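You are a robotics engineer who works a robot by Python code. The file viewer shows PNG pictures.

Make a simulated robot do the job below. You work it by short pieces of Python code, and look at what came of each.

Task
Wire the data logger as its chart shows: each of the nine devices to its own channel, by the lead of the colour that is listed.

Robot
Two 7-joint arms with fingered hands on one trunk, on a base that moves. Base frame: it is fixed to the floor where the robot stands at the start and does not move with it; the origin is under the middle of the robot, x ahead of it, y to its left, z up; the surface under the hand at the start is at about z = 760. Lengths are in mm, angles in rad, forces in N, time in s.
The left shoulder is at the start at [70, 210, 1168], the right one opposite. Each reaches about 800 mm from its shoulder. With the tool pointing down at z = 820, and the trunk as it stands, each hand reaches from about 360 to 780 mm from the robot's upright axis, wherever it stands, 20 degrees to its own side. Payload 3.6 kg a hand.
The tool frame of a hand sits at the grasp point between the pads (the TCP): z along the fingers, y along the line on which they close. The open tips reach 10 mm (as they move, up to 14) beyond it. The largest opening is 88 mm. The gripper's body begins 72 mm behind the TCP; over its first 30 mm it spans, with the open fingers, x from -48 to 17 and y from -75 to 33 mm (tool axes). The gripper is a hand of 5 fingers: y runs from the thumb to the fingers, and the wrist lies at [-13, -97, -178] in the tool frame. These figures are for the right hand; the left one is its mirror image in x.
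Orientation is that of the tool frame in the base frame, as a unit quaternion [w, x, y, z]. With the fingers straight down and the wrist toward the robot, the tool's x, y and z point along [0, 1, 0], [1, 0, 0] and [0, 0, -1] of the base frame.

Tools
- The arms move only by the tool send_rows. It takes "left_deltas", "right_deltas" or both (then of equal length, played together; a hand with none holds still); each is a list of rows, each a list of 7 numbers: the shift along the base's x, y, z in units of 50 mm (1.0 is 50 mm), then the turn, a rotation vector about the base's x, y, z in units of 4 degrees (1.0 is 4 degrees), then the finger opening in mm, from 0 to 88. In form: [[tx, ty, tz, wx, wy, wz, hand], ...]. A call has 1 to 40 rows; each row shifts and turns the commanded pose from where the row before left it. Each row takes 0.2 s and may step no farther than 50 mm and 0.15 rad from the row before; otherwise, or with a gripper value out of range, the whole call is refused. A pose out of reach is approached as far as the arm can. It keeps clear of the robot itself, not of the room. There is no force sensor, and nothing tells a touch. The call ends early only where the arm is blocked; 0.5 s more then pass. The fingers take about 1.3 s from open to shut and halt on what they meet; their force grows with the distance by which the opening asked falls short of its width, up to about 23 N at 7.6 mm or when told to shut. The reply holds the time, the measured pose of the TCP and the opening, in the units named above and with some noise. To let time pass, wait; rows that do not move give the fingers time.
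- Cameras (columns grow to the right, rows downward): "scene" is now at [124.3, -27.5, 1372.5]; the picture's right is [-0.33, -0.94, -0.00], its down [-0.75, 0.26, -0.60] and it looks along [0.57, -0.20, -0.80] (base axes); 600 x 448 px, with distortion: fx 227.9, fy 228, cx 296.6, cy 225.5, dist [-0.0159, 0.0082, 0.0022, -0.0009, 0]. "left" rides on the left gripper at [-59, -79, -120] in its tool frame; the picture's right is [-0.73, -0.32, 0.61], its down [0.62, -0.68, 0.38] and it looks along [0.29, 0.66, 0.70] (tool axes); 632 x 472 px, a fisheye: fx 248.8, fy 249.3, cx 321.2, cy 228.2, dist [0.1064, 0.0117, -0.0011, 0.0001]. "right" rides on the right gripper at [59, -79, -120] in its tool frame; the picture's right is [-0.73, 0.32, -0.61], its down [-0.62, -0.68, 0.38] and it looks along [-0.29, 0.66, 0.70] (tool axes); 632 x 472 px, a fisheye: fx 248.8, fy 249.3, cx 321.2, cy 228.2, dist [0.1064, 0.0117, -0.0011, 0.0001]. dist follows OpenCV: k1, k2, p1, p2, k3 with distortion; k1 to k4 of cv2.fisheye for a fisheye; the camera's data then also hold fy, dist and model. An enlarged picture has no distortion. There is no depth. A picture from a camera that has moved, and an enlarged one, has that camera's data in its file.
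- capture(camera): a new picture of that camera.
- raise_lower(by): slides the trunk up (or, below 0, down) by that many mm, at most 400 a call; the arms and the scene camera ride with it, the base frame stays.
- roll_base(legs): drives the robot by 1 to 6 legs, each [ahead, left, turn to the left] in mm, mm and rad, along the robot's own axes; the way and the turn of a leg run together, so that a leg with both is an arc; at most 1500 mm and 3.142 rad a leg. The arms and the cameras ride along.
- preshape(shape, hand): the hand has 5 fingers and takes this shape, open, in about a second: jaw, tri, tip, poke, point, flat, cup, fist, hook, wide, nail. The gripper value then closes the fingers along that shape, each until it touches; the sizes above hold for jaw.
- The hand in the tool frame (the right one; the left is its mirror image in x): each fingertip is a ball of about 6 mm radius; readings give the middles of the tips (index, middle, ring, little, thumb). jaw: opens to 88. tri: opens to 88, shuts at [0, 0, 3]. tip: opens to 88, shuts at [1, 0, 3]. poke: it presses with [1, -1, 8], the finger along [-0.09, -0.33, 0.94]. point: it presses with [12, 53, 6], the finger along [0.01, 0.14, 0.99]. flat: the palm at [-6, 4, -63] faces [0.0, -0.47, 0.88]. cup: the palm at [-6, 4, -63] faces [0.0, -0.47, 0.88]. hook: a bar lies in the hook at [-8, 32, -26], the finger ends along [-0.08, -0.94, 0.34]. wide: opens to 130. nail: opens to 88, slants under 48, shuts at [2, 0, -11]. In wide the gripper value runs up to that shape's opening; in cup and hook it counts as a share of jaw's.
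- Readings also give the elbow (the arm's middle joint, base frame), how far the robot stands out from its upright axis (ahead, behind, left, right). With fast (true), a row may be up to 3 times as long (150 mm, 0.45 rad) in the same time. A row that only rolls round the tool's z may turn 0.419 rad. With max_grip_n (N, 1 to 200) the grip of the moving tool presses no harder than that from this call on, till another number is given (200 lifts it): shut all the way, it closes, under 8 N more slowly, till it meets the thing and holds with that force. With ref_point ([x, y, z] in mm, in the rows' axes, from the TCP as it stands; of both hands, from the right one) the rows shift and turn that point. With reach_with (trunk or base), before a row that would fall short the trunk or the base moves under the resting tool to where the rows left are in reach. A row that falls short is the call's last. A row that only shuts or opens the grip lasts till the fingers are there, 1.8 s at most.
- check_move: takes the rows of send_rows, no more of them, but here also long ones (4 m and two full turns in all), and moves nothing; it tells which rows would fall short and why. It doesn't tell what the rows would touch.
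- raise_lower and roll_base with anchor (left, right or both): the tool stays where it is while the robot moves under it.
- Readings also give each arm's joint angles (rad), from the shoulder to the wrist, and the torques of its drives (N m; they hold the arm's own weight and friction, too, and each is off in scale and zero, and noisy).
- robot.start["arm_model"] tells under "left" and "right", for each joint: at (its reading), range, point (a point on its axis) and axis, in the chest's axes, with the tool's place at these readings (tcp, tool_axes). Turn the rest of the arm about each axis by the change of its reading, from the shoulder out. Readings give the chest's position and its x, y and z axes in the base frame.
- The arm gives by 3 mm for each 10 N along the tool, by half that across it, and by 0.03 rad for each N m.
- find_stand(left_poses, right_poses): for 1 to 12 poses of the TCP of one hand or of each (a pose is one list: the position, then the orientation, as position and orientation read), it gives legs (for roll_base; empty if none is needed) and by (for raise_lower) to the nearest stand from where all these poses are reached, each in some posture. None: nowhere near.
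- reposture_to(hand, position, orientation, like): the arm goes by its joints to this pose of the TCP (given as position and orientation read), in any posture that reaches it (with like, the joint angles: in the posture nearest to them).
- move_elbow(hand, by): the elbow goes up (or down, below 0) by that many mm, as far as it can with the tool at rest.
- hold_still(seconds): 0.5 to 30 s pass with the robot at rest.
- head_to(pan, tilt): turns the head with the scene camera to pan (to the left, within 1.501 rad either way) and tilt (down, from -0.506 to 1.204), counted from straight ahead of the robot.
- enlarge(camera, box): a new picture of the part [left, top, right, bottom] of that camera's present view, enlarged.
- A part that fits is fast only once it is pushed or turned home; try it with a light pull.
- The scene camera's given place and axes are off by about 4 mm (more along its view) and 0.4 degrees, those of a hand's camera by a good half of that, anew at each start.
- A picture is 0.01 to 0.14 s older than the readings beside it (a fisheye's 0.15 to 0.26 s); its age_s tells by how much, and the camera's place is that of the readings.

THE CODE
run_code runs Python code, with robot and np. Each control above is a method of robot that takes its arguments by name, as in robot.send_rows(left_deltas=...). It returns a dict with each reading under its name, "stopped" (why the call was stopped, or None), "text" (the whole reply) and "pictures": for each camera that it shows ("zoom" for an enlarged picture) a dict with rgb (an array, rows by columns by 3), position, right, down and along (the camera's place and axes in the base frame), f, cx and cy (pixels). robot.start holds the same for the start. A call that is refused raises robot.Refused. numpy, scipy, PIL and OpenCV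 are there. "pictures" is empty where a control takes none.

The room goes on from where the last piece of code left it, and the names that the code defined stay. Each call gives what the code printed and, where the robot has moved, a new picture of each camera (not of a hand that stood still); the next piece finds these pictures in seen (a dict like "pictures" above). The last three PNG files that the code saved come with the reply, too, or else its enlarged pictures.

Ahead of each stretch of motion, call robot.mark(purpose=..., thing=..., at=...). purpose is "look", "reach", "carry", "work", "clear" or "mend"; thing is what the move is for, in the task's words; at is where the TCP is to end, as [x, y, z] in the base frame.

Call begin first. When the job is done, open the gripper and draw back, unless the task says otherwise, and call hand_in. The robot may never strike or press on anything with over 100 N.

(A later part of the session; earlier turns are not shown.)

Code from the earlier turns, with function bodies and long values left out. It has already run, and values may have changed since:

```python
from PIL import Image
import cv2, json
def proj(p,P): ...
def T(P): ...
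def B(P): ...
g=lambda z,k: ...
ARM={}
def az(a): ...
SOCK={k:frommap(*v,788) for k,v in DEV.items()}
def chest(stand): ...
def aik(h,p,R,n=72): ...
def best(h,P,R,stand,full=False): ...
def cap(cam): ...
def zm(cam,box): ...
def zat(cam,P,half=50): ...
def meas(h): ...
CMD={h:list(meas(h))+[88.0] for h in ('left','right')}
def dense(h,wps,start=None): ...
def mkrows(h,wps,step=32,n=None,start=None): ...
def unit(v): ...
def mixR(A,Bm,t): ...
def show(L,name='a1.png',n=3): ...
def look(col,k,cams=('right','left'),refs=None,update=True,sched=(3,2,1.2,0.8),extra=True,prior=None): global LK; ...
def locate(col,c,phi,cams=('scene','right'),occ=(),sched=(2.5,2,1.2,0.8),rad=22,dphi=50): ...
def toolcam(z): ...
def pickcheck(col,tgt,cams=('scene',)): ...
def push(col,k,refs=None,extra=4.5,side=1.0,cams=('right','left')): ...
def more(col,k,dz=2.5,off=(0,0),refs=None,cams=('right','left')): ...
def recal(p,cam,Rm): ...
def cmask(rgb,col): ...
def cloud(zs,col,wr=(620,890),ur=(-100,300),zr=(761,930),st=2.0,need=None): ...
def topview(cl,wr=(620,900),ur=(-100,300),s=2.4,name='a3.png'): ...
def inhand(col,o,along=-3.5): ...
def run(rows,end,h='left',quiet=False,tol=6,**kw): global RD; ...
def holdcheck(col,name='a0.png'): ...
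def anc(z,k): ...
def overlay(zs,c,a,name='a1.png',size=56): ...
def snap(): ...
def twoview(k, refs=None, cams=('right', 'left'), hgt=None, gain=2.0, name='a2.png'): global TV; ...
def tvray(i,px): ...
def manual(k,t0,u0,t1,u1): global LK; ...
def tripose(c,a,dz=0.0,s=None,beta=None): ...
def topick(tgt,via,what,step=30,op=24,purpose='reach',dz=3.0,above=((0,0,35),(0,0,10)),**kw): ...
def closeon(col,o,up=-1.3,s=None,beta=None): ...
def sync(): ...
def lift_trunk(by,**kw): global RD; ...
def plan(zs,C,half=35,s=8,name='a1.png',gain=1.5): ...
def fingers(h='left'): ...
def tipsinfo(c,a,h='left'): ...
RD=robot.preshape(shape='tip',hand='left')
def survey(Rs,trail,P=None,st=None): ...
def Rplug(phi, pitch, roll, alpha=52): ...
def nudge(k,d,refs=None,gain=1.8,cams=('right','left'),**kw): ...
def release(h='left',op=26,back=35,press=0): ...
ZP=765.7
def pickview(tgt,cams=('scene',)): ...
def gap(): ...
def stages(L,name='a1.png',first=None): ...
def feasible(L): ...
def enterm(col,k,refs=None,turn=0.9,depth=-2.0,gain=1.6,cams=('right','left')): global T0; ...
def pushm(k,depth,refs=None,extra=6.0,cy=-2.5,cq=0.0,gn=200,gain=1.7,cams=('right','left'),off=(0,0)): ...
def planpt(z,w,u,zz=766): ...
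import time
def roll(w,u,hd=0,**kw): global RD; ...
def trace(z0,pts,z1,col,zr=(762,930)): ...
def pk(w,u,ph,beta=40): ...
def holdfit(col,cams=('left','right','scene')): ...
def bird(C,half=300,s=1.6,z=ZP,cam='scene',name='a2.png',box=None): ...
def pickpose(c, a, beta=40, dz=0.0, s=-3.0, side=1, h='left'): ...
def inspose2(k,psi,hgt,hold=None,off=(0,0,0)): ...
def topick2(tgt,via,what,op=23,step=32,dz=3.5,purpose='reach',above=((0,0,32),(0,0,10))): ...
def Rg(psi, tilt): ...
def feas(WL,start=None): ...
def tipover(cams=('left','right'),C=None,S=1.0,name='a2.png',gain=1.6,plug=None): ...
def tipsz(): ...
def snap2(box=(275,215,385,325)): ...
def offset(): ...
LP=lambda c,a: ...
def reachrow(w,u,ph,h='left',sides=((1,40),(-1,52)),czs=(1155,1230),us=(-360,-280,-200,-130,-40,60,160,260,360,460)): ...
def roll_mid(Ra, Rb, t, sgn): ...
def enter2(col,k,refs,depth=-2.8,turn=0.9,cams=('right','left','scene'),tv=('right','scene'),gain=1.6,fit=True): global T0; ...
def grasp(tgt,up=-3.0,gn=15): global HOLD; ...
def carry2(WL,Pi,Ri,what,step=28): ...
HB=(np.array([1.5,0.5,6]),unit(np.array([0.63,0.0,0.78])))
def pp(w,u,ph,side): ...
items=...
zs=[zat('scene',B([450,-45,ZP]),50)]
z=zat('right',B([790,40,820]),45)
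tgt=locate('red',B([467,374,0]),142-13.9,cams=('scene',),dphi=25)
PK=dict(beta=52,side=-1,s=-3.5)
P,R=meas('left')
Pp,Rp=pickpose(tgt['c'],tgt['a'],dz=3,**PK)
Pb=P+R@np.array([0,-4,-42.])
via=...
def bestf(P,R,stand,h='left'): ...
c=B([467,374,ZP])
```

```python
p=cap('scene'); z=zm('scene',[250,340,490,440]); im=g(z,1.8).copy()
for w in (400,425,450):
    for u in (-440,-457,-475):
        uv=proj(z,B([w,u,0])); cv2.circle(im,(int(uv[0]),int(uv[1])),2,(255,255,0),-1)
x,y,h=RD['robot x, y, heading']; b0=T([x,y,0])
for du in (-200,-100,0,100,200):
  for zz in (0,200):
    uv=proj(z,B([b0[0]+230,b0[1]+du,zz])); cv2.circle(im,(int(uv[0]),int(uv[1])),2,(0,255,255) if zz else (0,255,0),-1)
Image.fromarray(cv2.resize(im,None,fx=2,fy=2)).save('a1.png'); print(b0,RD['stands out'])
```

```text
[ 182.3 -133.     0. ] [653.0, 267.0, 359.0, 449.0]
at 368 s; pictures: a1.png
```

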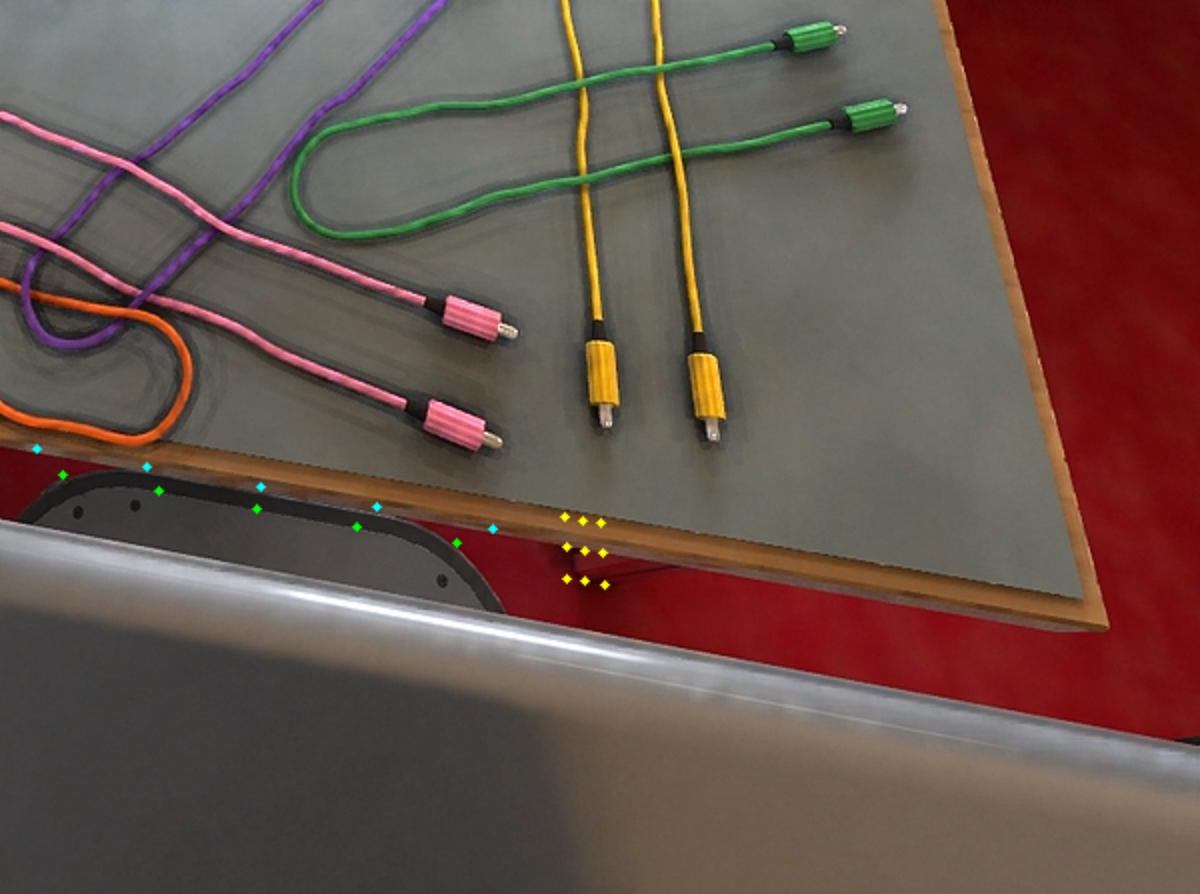

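```python
for st in [(148,-330,0,1158),(148,-330,0,1200),(148,-360,0,1158),(148,-360,0,1200)]:
    print(st,[round(bestf(*pickpose(c,az(142-13.9),b,side=-1),st)[0],2) for b in (44,50)],[round(bestf(*inspose2('REAR',ps,5,HB),st)[0],2) for ps in (0,20,40)],round(bestf(*pp(669,-188,-39,-1),st)[0],2))
for st in [(165,-200,0,1158),(165,-200,0,1200),(180,-170,0,1200),(180,-170,0,1230)]:
    print(st,' '.join('%s %.2f'%(n,bestf(P,R,st)[0]) for n,(P,R) in items if n in ('pinkA','c10A','c1B','c2B','c2A','yelA','SHOA','grnA','grnB','c8A')))
```

```text
(148, -330, 0, 1158) [0.28, 0.23] [0.85, 0.82, 0.47] 0.72
(148, -330, 0, 1200) [0.36, 0.31] [0.72, 0.86, 0.51] 0.7
(148, -360, 0, 1158) [0.38, 0.32] [0.86, 0.86, 0.49] 0.66
(148, -360, 0, 1200) [0.46, 0.41] [0.73, 0.92, 0.54] 0.64
(165, -200, 0, 1158) pinkA 0.25 c10A 0.93 c1B 0.48 c2B 0.62 c2A 0.74 yelA 0.66 SHOA 0.09 grnA 0.20 grnB 0.35 c8A 1.04
(165, -200, 0, 1200) pinkA 0.40 c10A 1.04 c1B 0.25 c2B 0.45 c2A 0.59 yelA 0.65 SHOA -9.00 grnA 0.27 grnB 0.25 c8A 0.96
(180, -170, 0, 1200) pinkA 0.41 c10A 0.95 c1B 0.57 c2B 0.68 c2A 0.78 yelA 0.61 SHOA -9.00 grnA 0.18 grnB 0.17 c8A 1.10
(180, -170, 0, 1230) pinkA 0.52 c10A 1.04 c1B 0.42 c2B 0.55 c2A 0.67 yelA 0.58 SHOA -9.00 grnA 0.13 grnB -9.00 c8A 1.00
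at 368 s; pictures: none, as the robot has not moved
```

```python
P,R=meas('left'); Pb=P+R@np.array([0,-4,-42.])
release(op=21)
rows,e=mkrows('left',[(Pb,R,22),(B([745,-100,905]),Rg(15,-25),22)],30); run(rows,e)
cap('right'); z1=zat('right',SOCK['OIL']+[0,0,15],22)
robot.mark(purpose='reach',thing='red lead, second plug',at=[float(x) for x in c])
roll(148,-360); CMD['left'][2]=22.
tgt=locate('red',B([467,374,0]),142-13.9,cams=('scene',),dphi=25)
cap('scene'); show([g(z1,1.5),g(zat('scene',B([760,60,800]),50),1.4)],'a2.png')
```

```text
left T [744.4 -99.  904.7] err(T) [-0.6  1.  -0.3] rot [-1.2 -0.2 -0.3] grip 22.6 q [1.25, 0.61, -1.48, 1.88, 0.6, -1.18, 1.82] t 371.7 chest z 1156.9 
stopped None base [ 145.6 -356.5    0. ] hd -0.3 chest z 1156.6
left T [ 708.2 -324.3  904.3] err(T) [0. 0. 0.] rot [0. 0. 0.] grip 22.6 q [1.25, 0.61, -1.48, 1.88, 0.6, -1.18, 1.82] t 373.9 chest z 1156.6 
red [464.7 381.7 765.7] phi(table) 117.0 0 nan
at 374 s; pictures: scene, right, left, a1.png, a2.png
```

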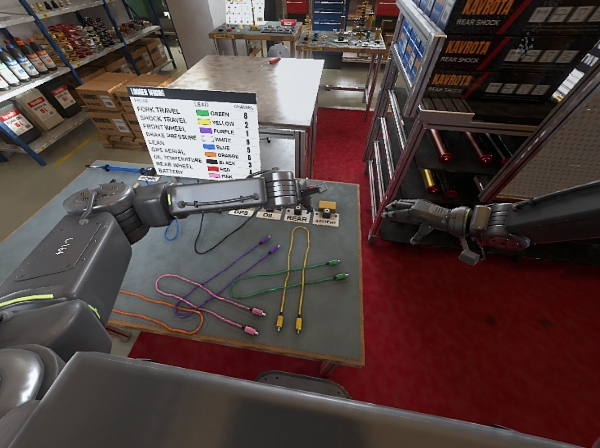

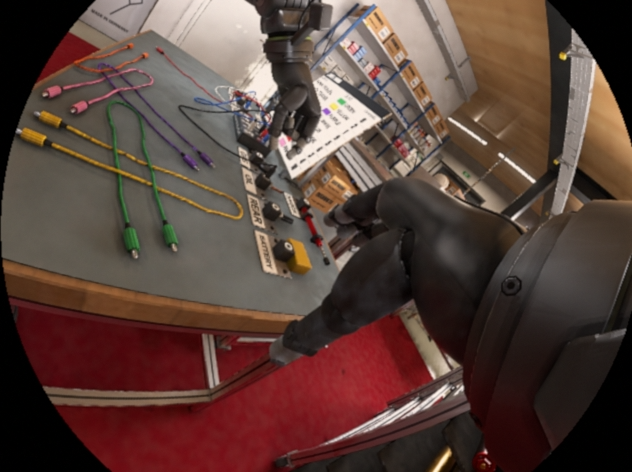

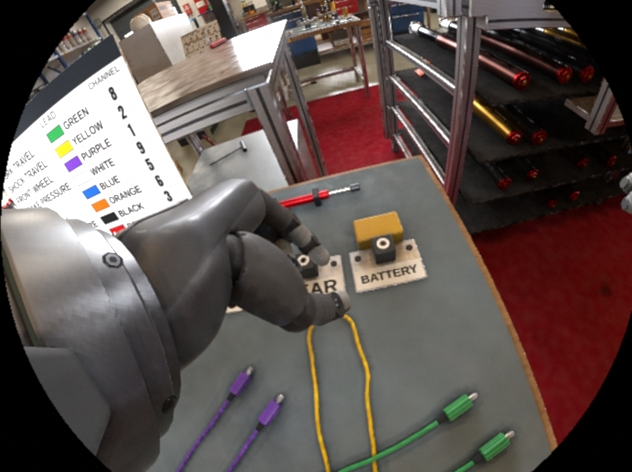

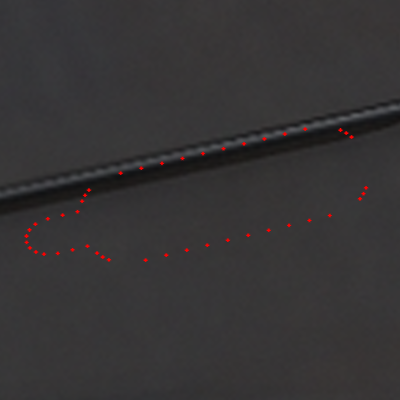

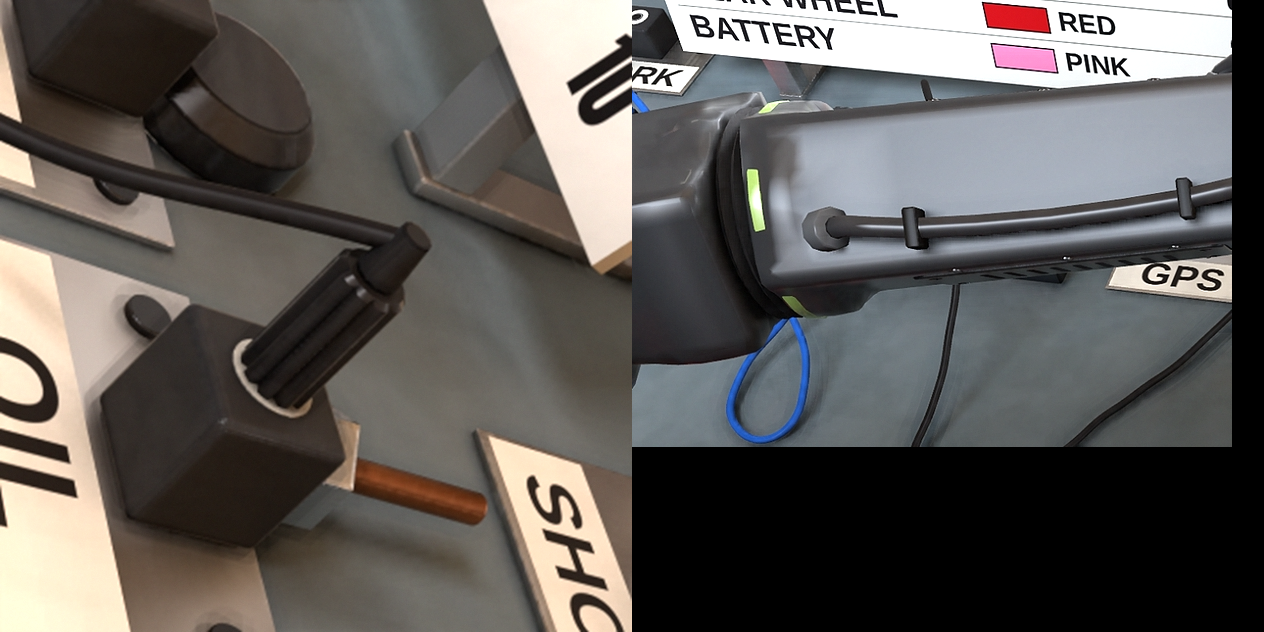

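```python
tgt=dict(c=B([466,374,ZP]),a=az(142-13.9)); PK=dict(beta=48,side=-1,s=-3.5)
P,R,_=CMD['left']; Pp,Rp=pickpose(tgt['c'],tgt['a'],dz=3,**PK)
via=[(B([620,-60,915]),mixR(R,Rp,0.3),22),(B([510,240,885]),mixR(R,Rp,0.8),22),(Pp+B([2,-6,45]),Rp,22),(Pp+[0,0,30],Rp,22)]
ok=feas(via+[(Pp-[0,0,6],Rp,22)]); print(ok)
if ok[0]:
    rows,e=mkrows('left',via,42); run(rows,e); time.sleep(0.4)
    zs=[]
    for cam in ('left','scene','right'):
        cap(cam); z=zat(cam,tgt['c'],55 if cam=='left' else 50 if cam=='scene' else 20); zs.append(toolcam(z) if cam=='left' else z)
    overlay(zs,tgt['c'],tgt['a'],size=80)
```

```text
(False, 'left hand would fall short: row 12, 13, 14 (row 12: joint 3, 6 at its end (1 is at the shoulder); short by 10.0 mm and 0.035 rad; another posture of t')
at 374 s; pictures: scene
```

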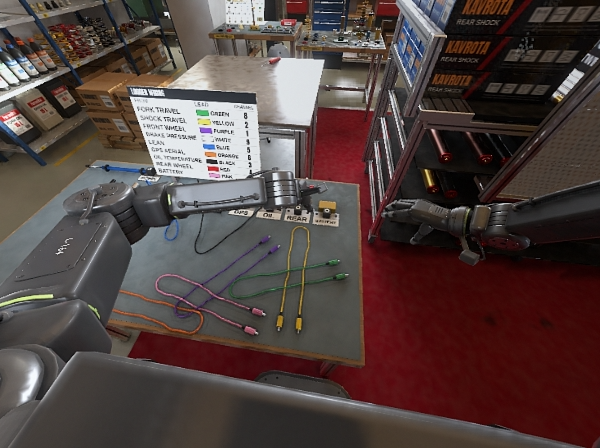

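```python
def stand():
    x,y,h=RD['robot x, y, heading']; t=T([x,y,0]); return (t[0],t[1],np.degrees(h)+13.9,RD['chest position'][2])
def margins(WL,start=None):
    L,f=dense('left',WL,start); return [round(bestf(*f(t)[:2],stand())[0],2) for t in np.linspace(0,L,14)]
for via in ([(B([620,-60,905]),Rg(15,-15),22),(B([520,220,865]),Rg(30,10),22),(B([475,350,825]),Rg(48,38),22),(Pp+[0,0,28],Rp,22)],
            [(B([620,-60,905]),Rg(5,-10),22),(B([520,220,860]),Rg(15,20),22),(B([475,350,820]),Rg(42,42),22),(Pp+[0,0,28],Rp,22)]):
    print(margins(via+[(Pp-[0,0,6],Rp,22)]),feas(via+[(Pp-[0,0,6],Rp,22)]))
```

```text
[0.47, 0.49, 0.43, 0.36, 0.33, 0.33, 0.36, 0.43, 0.51, 0.62, 0.67, 0.58, 0.27, 0.33] (True, 'every row is in reach')
[0.47, 0.49, 0.44, 0.38, 0.36, 0.36, 0.38, 0.43, 0.51, 0.6, 0.67, 0.57, 0.28, 0.33] (True, 'every row is in reach')
at 374 s; pictures: scene
```

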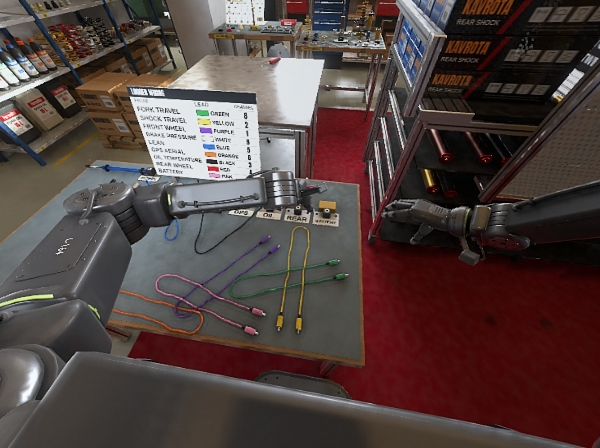

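```python
via=[(B([620,-60,905]),Rg(15,-15),22),(B([520,220,865]),Rg(30,10),22),(B([475,350,825]),Rg(48,38),22),(Pp+[0,0,28],Rp,22)]
rows,e=mkrows('left',via,42); run(rows,e); time.sleep(0.4)
zs=[]
for cam in ('left','scene','right'):
    cap(cam); z=zat(cam,tgt['c'],55 if cam=='left' else 50 if cam=='scene' else 20); zs.append(toolcam(z) if cam=='left' else z)
overlay(zs,tgt['c'],tgt['a'],size=80)
```

```text
left T [470.1 371.1 800.6] err(T) [0.  0.9 2. ] rot [-1.   4.4 -2. ] grip 22.7 q [0.99, 1.39, -1.69, 1.25, 0.56, -1.18, 1.08] t 379.7 chest z 1158.4
at 380 s; pictures: scene, left, a1.png
```

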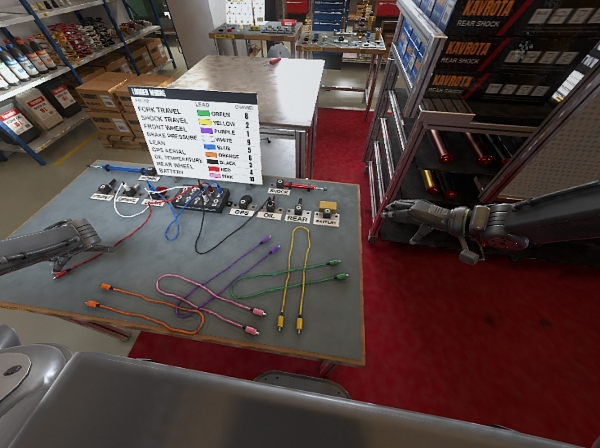

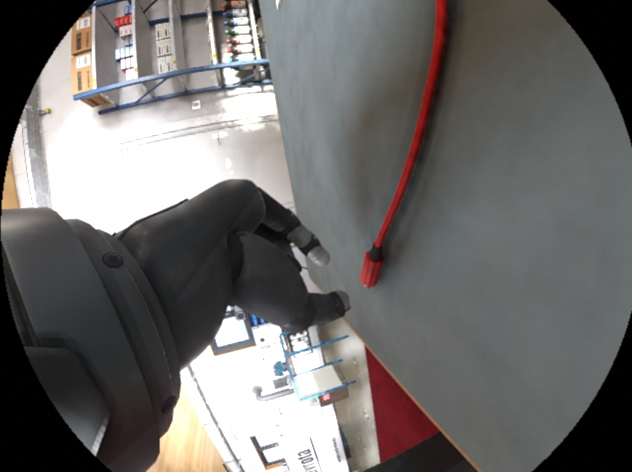

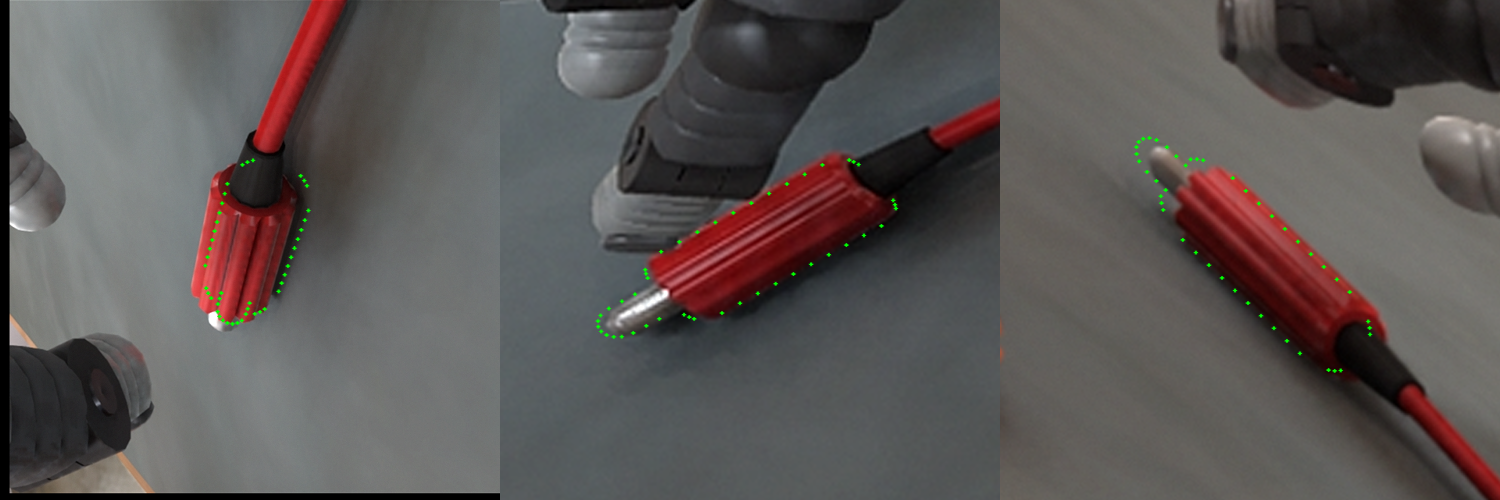

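```python
tgt=dict(c=B([466.5,373.5,ZP]),a=az(141-13.9)); Pp,Rp=pickpose(tgt['c'],tgt['a'],dz=3.5,**PK)
H=(np.array([2.3,0,6.4]),unit(np.array([np.cos(np.radians(48)),0,np.sin(np.radians(48))]))); Pi,Ri=inspose2('REAR',28,8,H)
def WLred(P0,R0,Pi,Ri): return [(P0+[0,0,26],R0),(B([478,335,835]),Rg(46,34)),(B([490,220,900]),Rg(35,8)),(B([520,10,940]),Rg(28,-15)),(B([650,-195,925]),Rg(26,-35)),(B([785,-270,868]),Ri),(Pi+B([-1,0,14]),Ri)]
W=[(Pp,Rp,22)]+WLred(Pp,Rp,Pi,Ri)+[(Pi-[0,0,22],Ri)]; ok=feas(W); print(ok,margins(W))
if ok[0]:
    topick2(tgt,[],'red lead, second plug',op=22,above=((0,0,9),)); grasp(tgt)
    P0,R0,_=CMD['left']; Pi,Ri=inspose2('REAR',28,8)
    carry2(WLred(P0,R0,Pi,Ri),Pi,Ri,'red plug to REAR',step=32)
    RF=['BATTERY','GPS','SHOCK']; o=look('red','REAR',cams=('right','left','scene'),refs=RF,prior=LP); offset()
    twoview('REAR',refs=RF,cams=('right','scene'),gain=1.6)
```

```text
(True, 'every row is in reach') [0.27, 0.3, 0.61, 0.64, 0.45, 0.27, 0.12, 0.02, 0.02, 0.13, 0.3, 0.55, 0.64, 0.77]
left T [471.9 370.2 771.1] err(T) [1.4 0.6 0. ] rot [-1.3  2.3  1.1] grip 22.7 q [0.93, 1.33, -1.7, 1.18, 0.55, -1.12, 1.12] t 380.6 chest z 1158.4 
down TCPz 768.4 cmd 764.6 idx 766.3 thb 768.1  [0.0, 17.9, 3.1] [0.8, -16.4, 1.3] [-1.8 -0.6 -4.4]
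firm TCPz 769.5 cmd 764.6 idx 766.5 thb 768.6  [0.3, 12.2, 5.0] [0.4, -8.4, 1.7] [-2.7 -3.3 -8.7] 20.6
left T [ 804.6 -271.8  824.6] err(T) [1.  1.7 0.2] rot [ 4.4  3.5 -1.3] grip 0.0 q [1.11, 0.59, -1.55, 1.44, 0.32, -0.7, 2.18] t 391.4 chest z 1158.8 
TCPz 824.6 cmd 824.4 idx 820.7 thb 822.6  [0.0, 9.4, 5.2] [-0.1, -9.4, 2.8] 18.8
right ring ('REAR', array([-1.2,  0.3, -1.1]), np.float64(7.77)); left ring ('BATTERY', array([ 0.2, -1. ,  0.7]), np.float64(7.66)); scene ring ('REAR', array([ 0. , -0.9, -0.1]), np.float64(7.63)); 
hold c [1.5 0.8 8.9] a [66.  -3.  75.1] alpha -41.3
tip-sock [ 2.1 -0.4  6.9] tilt% [-2.6 -2.1] n 45 1.0
offset out 2.0  along -4.7  y 1.5 gap 18.8
right ('REAR', array([-1.1,  0.2, -1.1])) scene ('REAR', array([-0.1, -0.9, -0.2]))
at 395 s; pictures: scene, left, a1.png, a2.png
```

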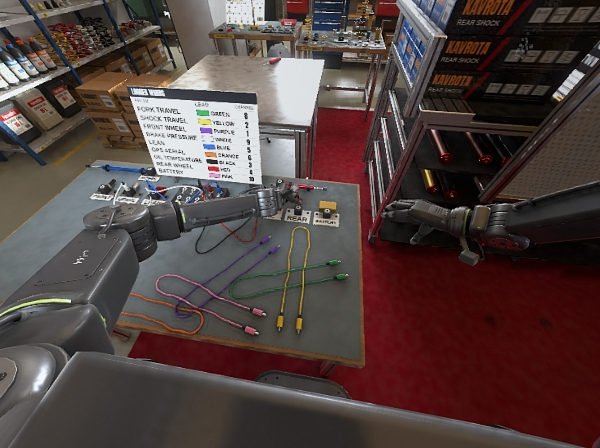

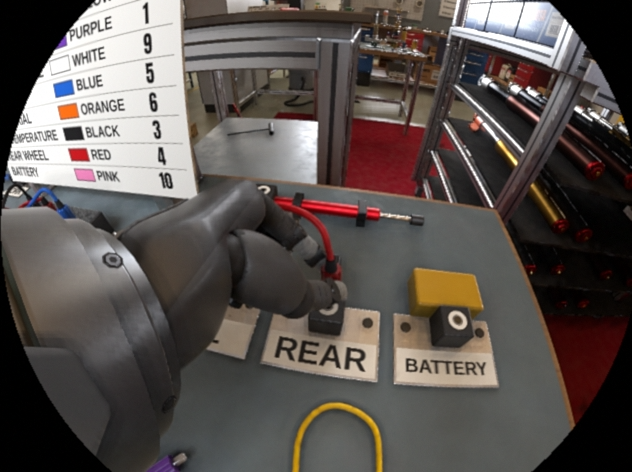

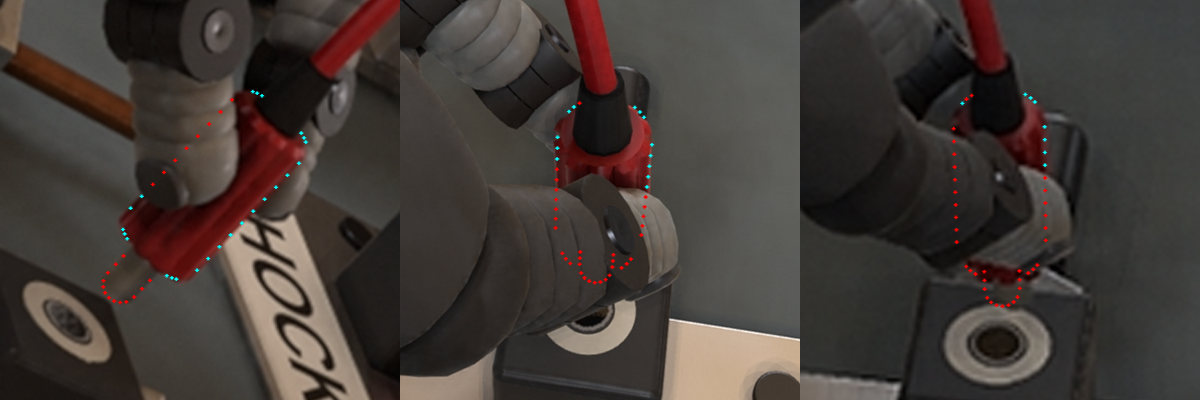

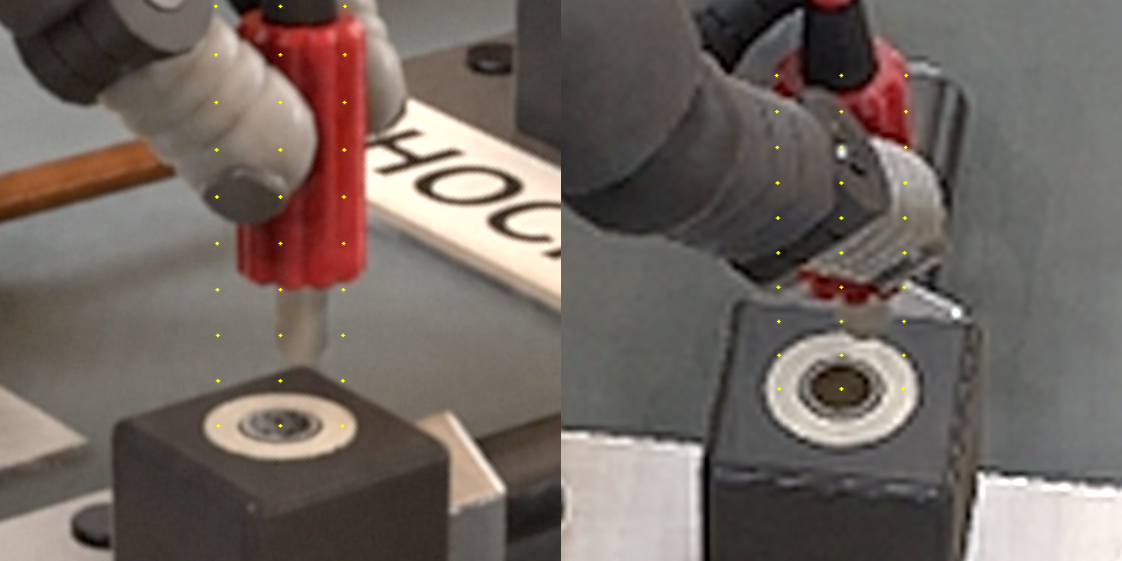

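```python
manual('REAR',(301.5,345),(302,60),(862-561,318),(841-561,90))
LK['tip']=SOCK['REAR']+B([1.4,-1.7,6.8]); LK['a']=unit(B([-0.04,-0.055,-1]))
enter2('red','REAR',RF)
```

```text
hold c [1.5 0.4 9.2] a [63.1 -8.5 77.1] alpha -39.3
tip-sock [ 1.2 -2.1  6.8] tilt% [-5.7 -7.8] [0.0, 0.0]
left T [ 801.1 -272.1  815.4] err(T) [0.  1.2 0.5] rot [-0.1 -1.8 -0.8] grip 0.0 q [1.09, 0.58, -1.56, 1.45, 0.22, -0.72, 2.22] t 397.2 chest z 1158.6 
[ 4.8 -2.6 -5.5] TCPz 815.4 cmd 814.9 idx 812.0 thb 812.8  [0.0, 9.4, 5.2] [-0.1, -9.4, 2.8]
right ring ('REAR', array([-1.2,  0.2, -1.1]), np.float64(7.77)); left ring ('BATTERY', array([ 0.3, -1.7,  1.2]), np.float64(7.59)); scene ring ('REAR', array([-0.1, -0.8, -0.2]), np.float64(7.61)); 
hold c [0.2 0.6 7.3] a [65.2 -1.3 75.8] alpha -40.7
tip-sock [ 0.1  0.5 -0.3] tilt% [3.7 2.3] n 48 1.0
right ('REAR', array([-1.1,  0.1, -1.1])) scene ('REAR', array([ 0. , -1. , -0.1]))
at 397 s; pictures: scene, left, a1.png, a2.png
```

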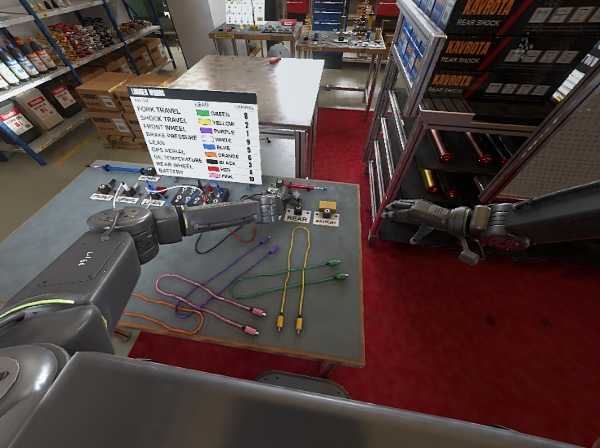

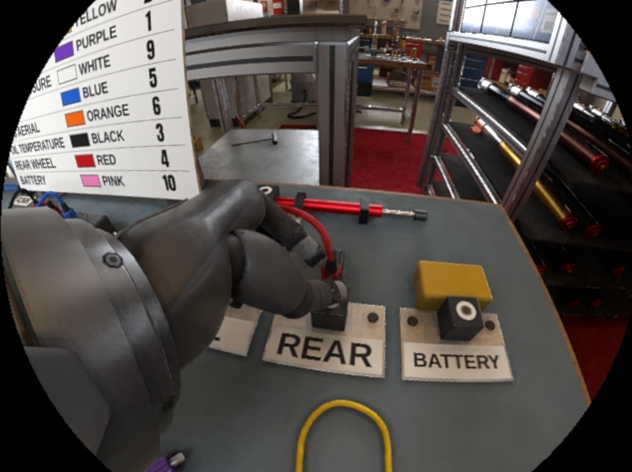

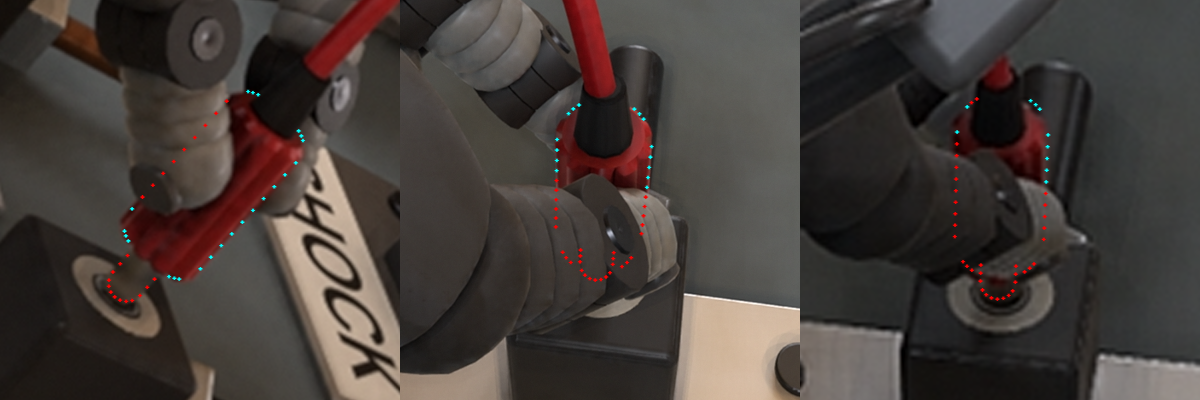

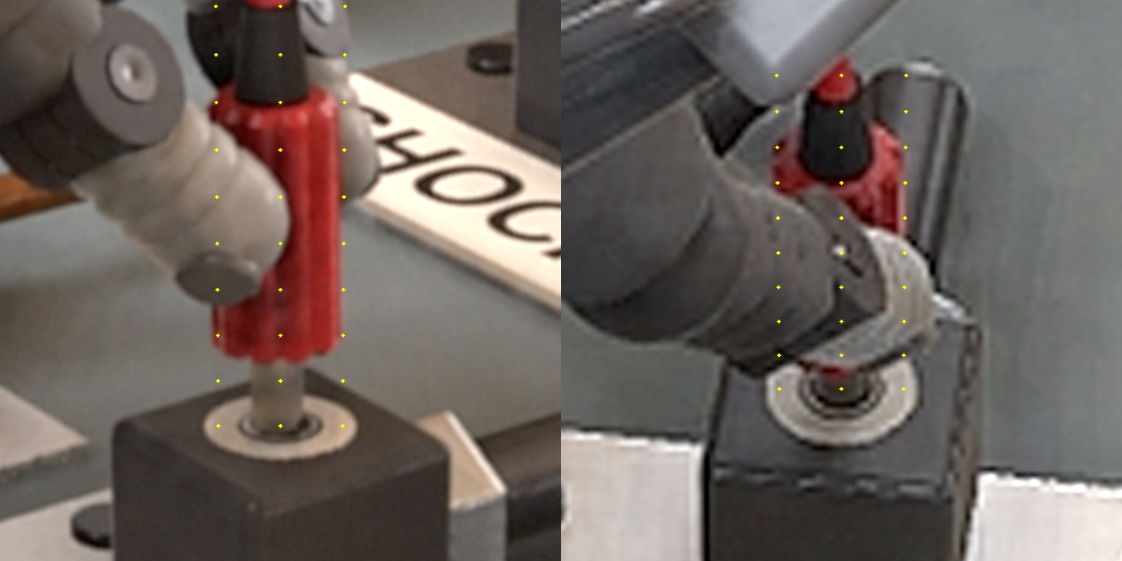

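```python
pushm('REAR',0.8,refs=RF,extra=6.0,cy=-0.6,gn=15,gain=1.6,cams=('right','scene'),off=(0.2,0.3))
```

```text
left T [ 802.  -271.4  804.1] err(T) [1.2 1.9 4. ] rot [-2.9 -5.4 -1.2] grip 0.0 q [1.07, 0.56, -1.55, 1.41, 0.18, -0.7, 2.24] t 398.7 chest z 1159.3 
F [  2.7  -2.4 -14.8] [-1.9, 7.5, 4.1] [-0.4, -10.3, 3.3]
right ('BATTERY', array([-0. , -1.4, -1.8])) scene ('BATTERY', array([-0.1, -1. , -0. ]))
at 399 s; pictures: scene, left, a2.png
```

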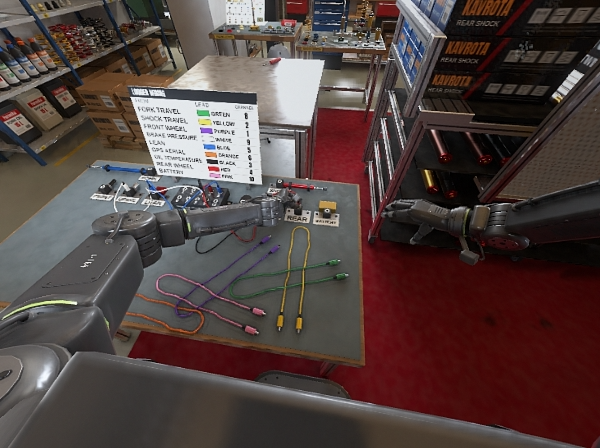

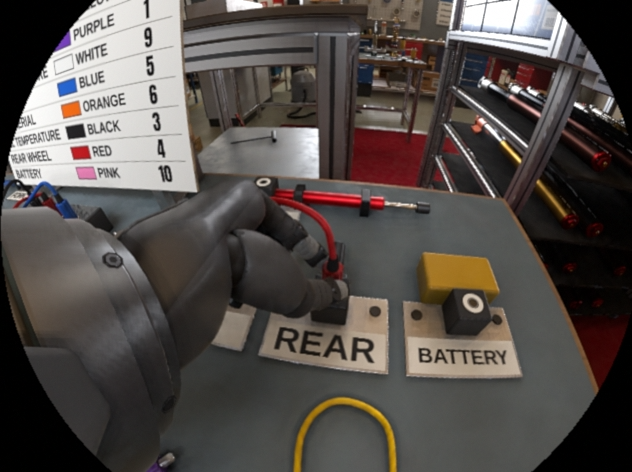

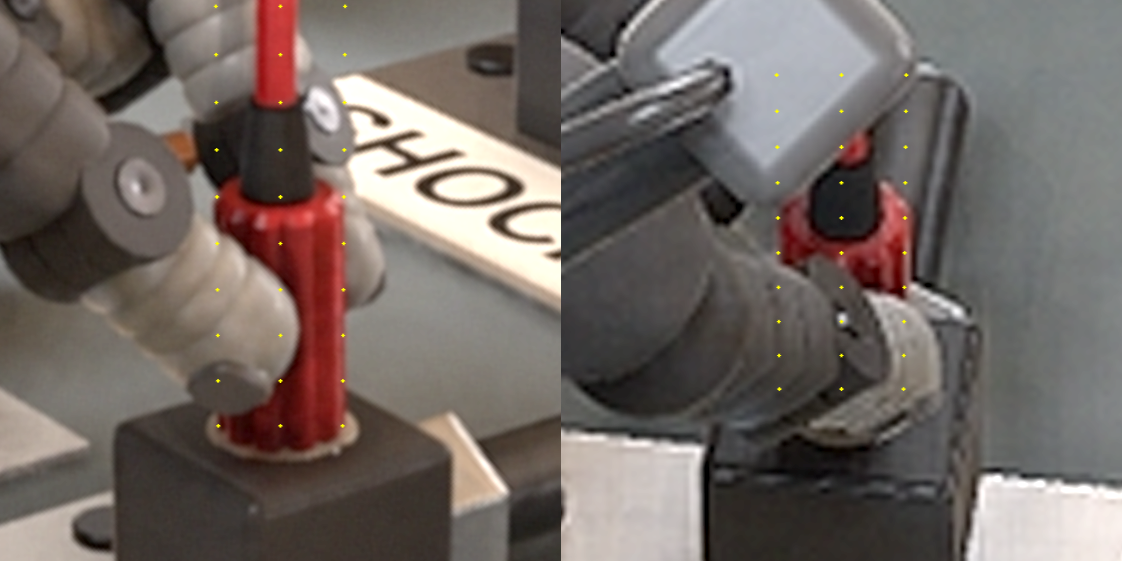

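```python
cap('right'); cap('scene'); show([g(zat('right',B([790,-200,830]),60),1.4),g(zat('scene',B([720,-130,790]),60),1.4)],'a2.png')
tgt=locate('purple',B([669,-188,0]),-39-13.9,cams=('scene','right'),dphi=25,rad=12)
```

```text
purple [ 669.  -187.2  767.1] phi(table) -40.8 64 1.0
at 399 s; pictures: a2.png, a1.png
```

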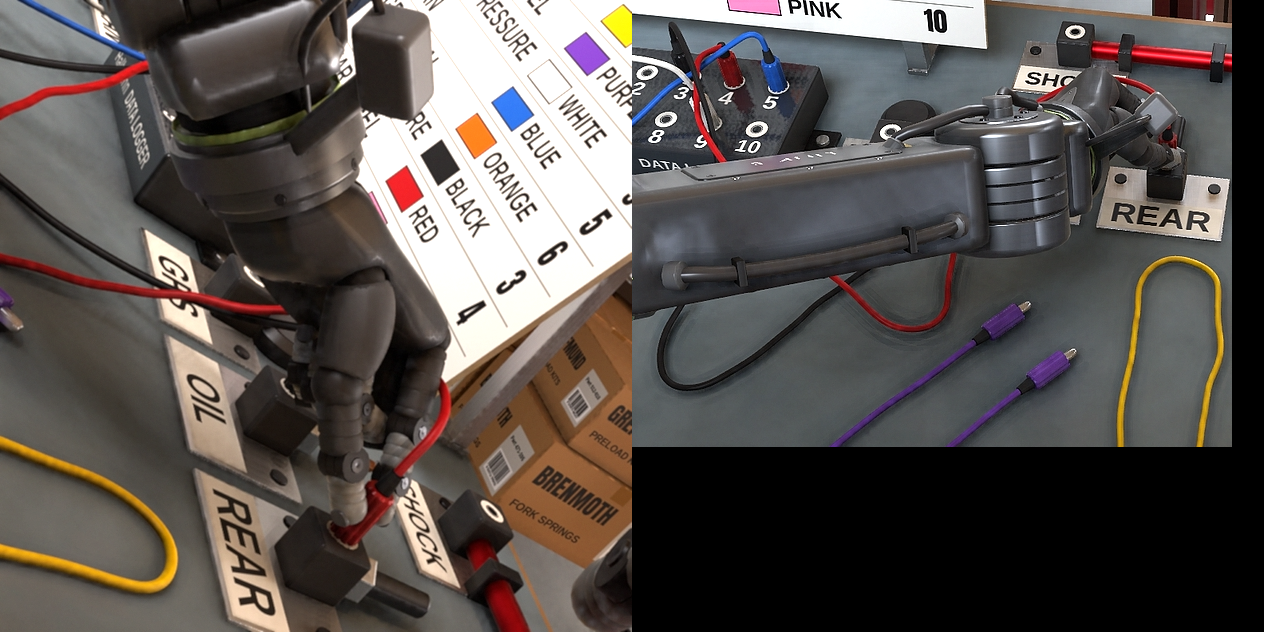

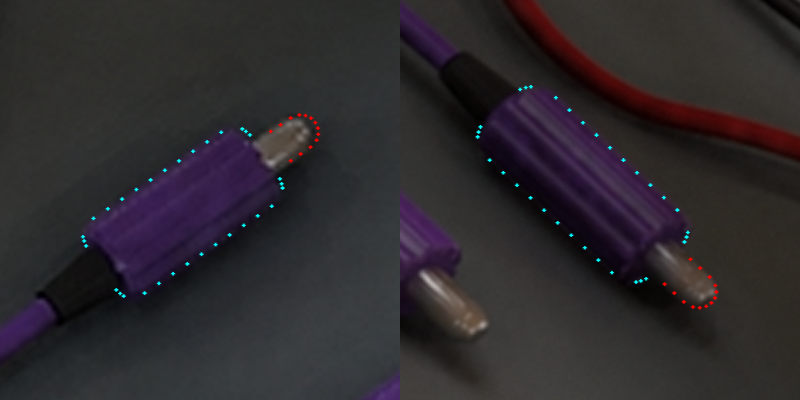

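```python
tgt=dict(c=B([669,-187.8,ZP]),a=az(-40.5-13.9)); PK=dict(beta=50,side=-1,s=-3.5)
P,R=meas('left'); Pp,Rp=pickpose(tgt['c'],tgt['a'],dz=3,**PK); Pb=P+R@np.array([0,-8,-38.])
via=[(Pb,R,22),(B([745,-245,880]),roll_mid(R,Rp,0.12,1),22),(B([700,-215,885]),roll_mid(R,Rp,0.5,1),22),(B([675,-195,845]),roll_mid(R,Rp,0.9,1),22)]
WL=via+[(Pp+[0,0,32],Rp,22),(Pp-[0,0,6],Rp,22)]; ok=feas(WL); print(ok,margins(WL))
if ok[0]:
    release(op=21,press=2); topick2(tgt,via,'purple lead, first plug',op=22,step=36)
    time.sleep(0.3); pickview(tgt,cams=('right',))
    cap('right'); cap('scene'); show([g(zat('right',B([790,-200,810]),50),1.4),g(zat('scene',B([790,-160,790]),60),1.4)],'a2.png')
```

```text
(True, 'every row is in reach') [0.73, 0.68, 0.7, 0.68, 0.68, 0.72, 0.77, 0.83, 0.88, 0.85, 0.76, 0.69, 0.65, 0.63]
F [  2.8  -2.7 -17.4]
left T [ 666.3 -181.9  770.2] err(T) [ 1.3  1.9 -0.8] rot [-1.2  5.3 -0.9] grip 21.8 q [0.49, 0.74, -0.68, 1.36, -1.22, 1.14, 0.55] t 407.0 chest z 1158.2 
index along -3.2 across -14.5 up 3.0; thumb along -3.8 across 19.5 up 2.4
at 407 s; pictures: scene, left, a1.png, a2.png
```

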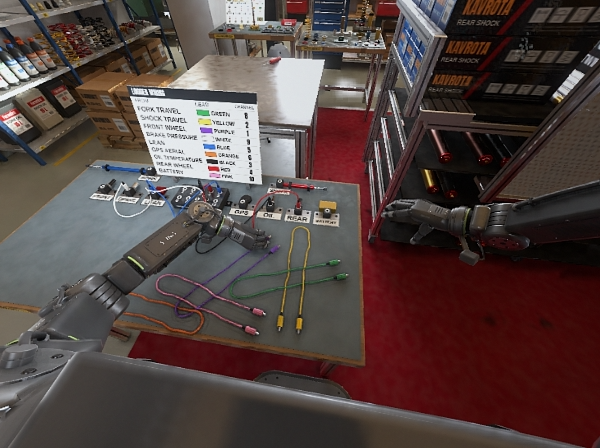

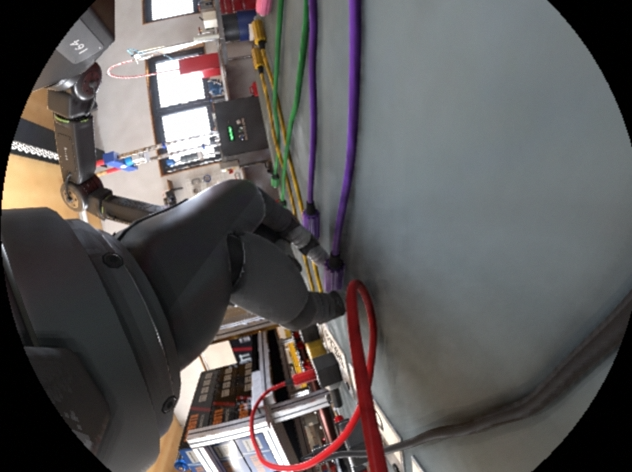

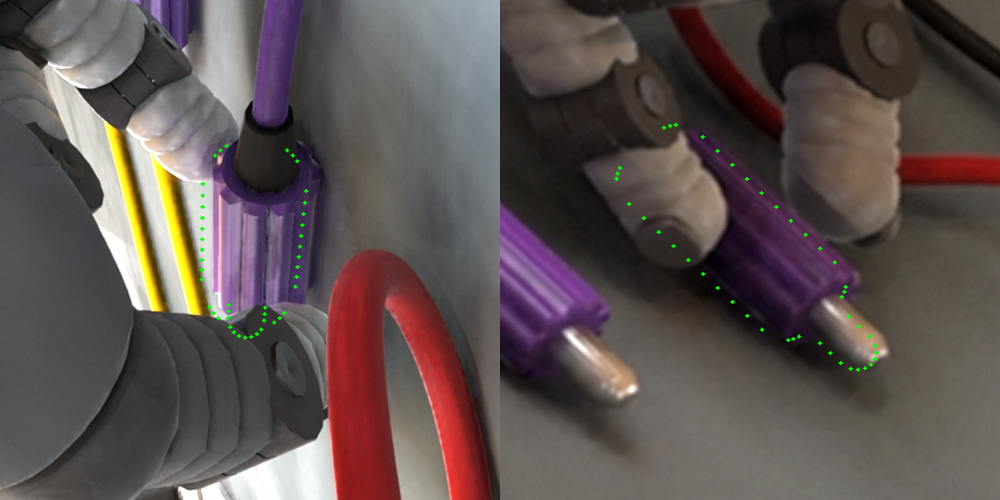

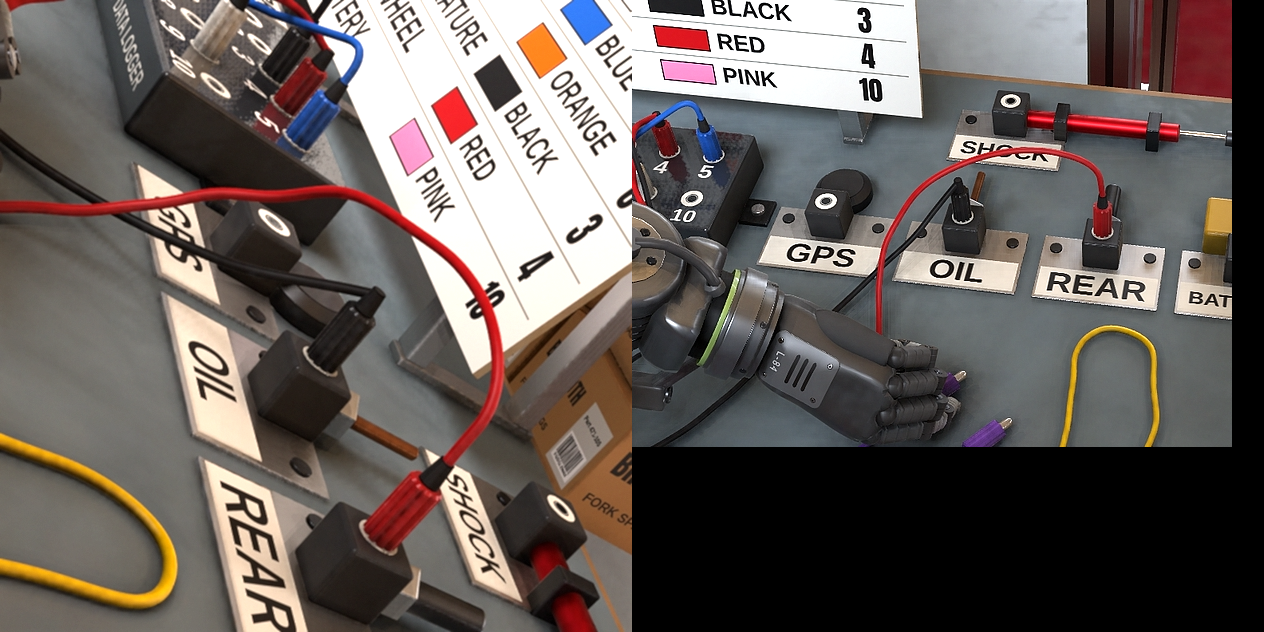

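```python
tgt=dict(c=B([669.5,-187.3,ZP]),a=az(-40.5-13.9)); grasp(tgt)
P0,R0,_=CMD['left']; robot.mark(purpose='carry',thing='purple plug to channel 1',at=[float(x) for x in SOCK[1]+[0,0,35]])
rows,e=mkrows('left',[(P0+[0,0,25],R0),(B([655,-160,850]),Rg(-115,47))],22); run(rows,e); print(tipsz(),gap()); assert gap()>15
lift_trunk(45); CMD['left'][2]=0.
roll(180,-170); CMD['left'][2]=0.; print(tipsz(),gap()); time.sleep(0.3)
P0,R0,_=CMD['left']; Pi,Ri=inspose2(1,10,8)
WL=[(B([740,60,925]),mixR(R0,Ri,0.45)),(B([810,140,915]),mixR(R0,Ri,0.92)),(Pi+B([1,0,40]),Ri),(Pi+B([0,0,14]),Ri)]
print(feas(WL+[(Pi-[0,0,22],Ri)]),margins(WL))
bird((580,0),half=300,s=1.4,name='a1.png')
```

```text
down TCPz 767.5 cmd 764.5 idx 765.2 thb 767.3  [-0.3, 16.2, 3.3] [1.1, -17.6, 1.6] [-0.9 -0.2 -8.4]
firm TCPz 768.0 cmd 764.5 idx 764.7 thb 767.1  [-0.7, 12.1, 4.5] [0.4, -7.0, 1.8] [  3.4   3.2 -10.3] 19.1
left T [ 655.4 -158.8  849.7] err(T) [ 0.4  1.2 -0.3] rot [ 0.2  0.2 -1.1] grip 6.9 q [0.42, 0.98, -0.61, 1.76, -1.31, 0.9, 1.04] t 412.0 chest z 1158.4 
TCPz 849.7 cmd 850.0 idx 846.6 thb 848.6  [-0.7, 11.2, 3.8] [0.2, -10.3, 1.8] 21.5
left T [ 656.3 -157.9  894.8] err(T) [0. 0. 0.] rot [0. 0. 0.] grip 6.9 q [0.41, 0.97, -0.6, 1.76, -1.31, 0.9, 1.03] t 413.1 chest z 1203.3 
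stopped None base [ 180.9 -168.4    0. ] hd 0.2 chest z 1201.7
left T [690.2  33.5 893.8] err(T) [0. 0. 0.] rot [0. 0. 0.] grip 6.9 q [0.41, 0.98, -0.6, 1.76, -1.31, 0.9, 1.04] t 415.3 chest z 1201.7 
TCPz 893.8 cmd 893.8 idx 890.3 thb 890.4  [-1.1, 10.8, 3.9] [-2.8, -9.6, 2.0] 20.4
(True, 'every row is in reach') [0.77, 0.78, 0.8, 0.81, 0.83, 0.86, 0.88, 0.92, 0.93, 0.91, 0.94, 0.93, 0.86, 0.62]
at 416 s; pictures: scene, right, left, a1.png
```

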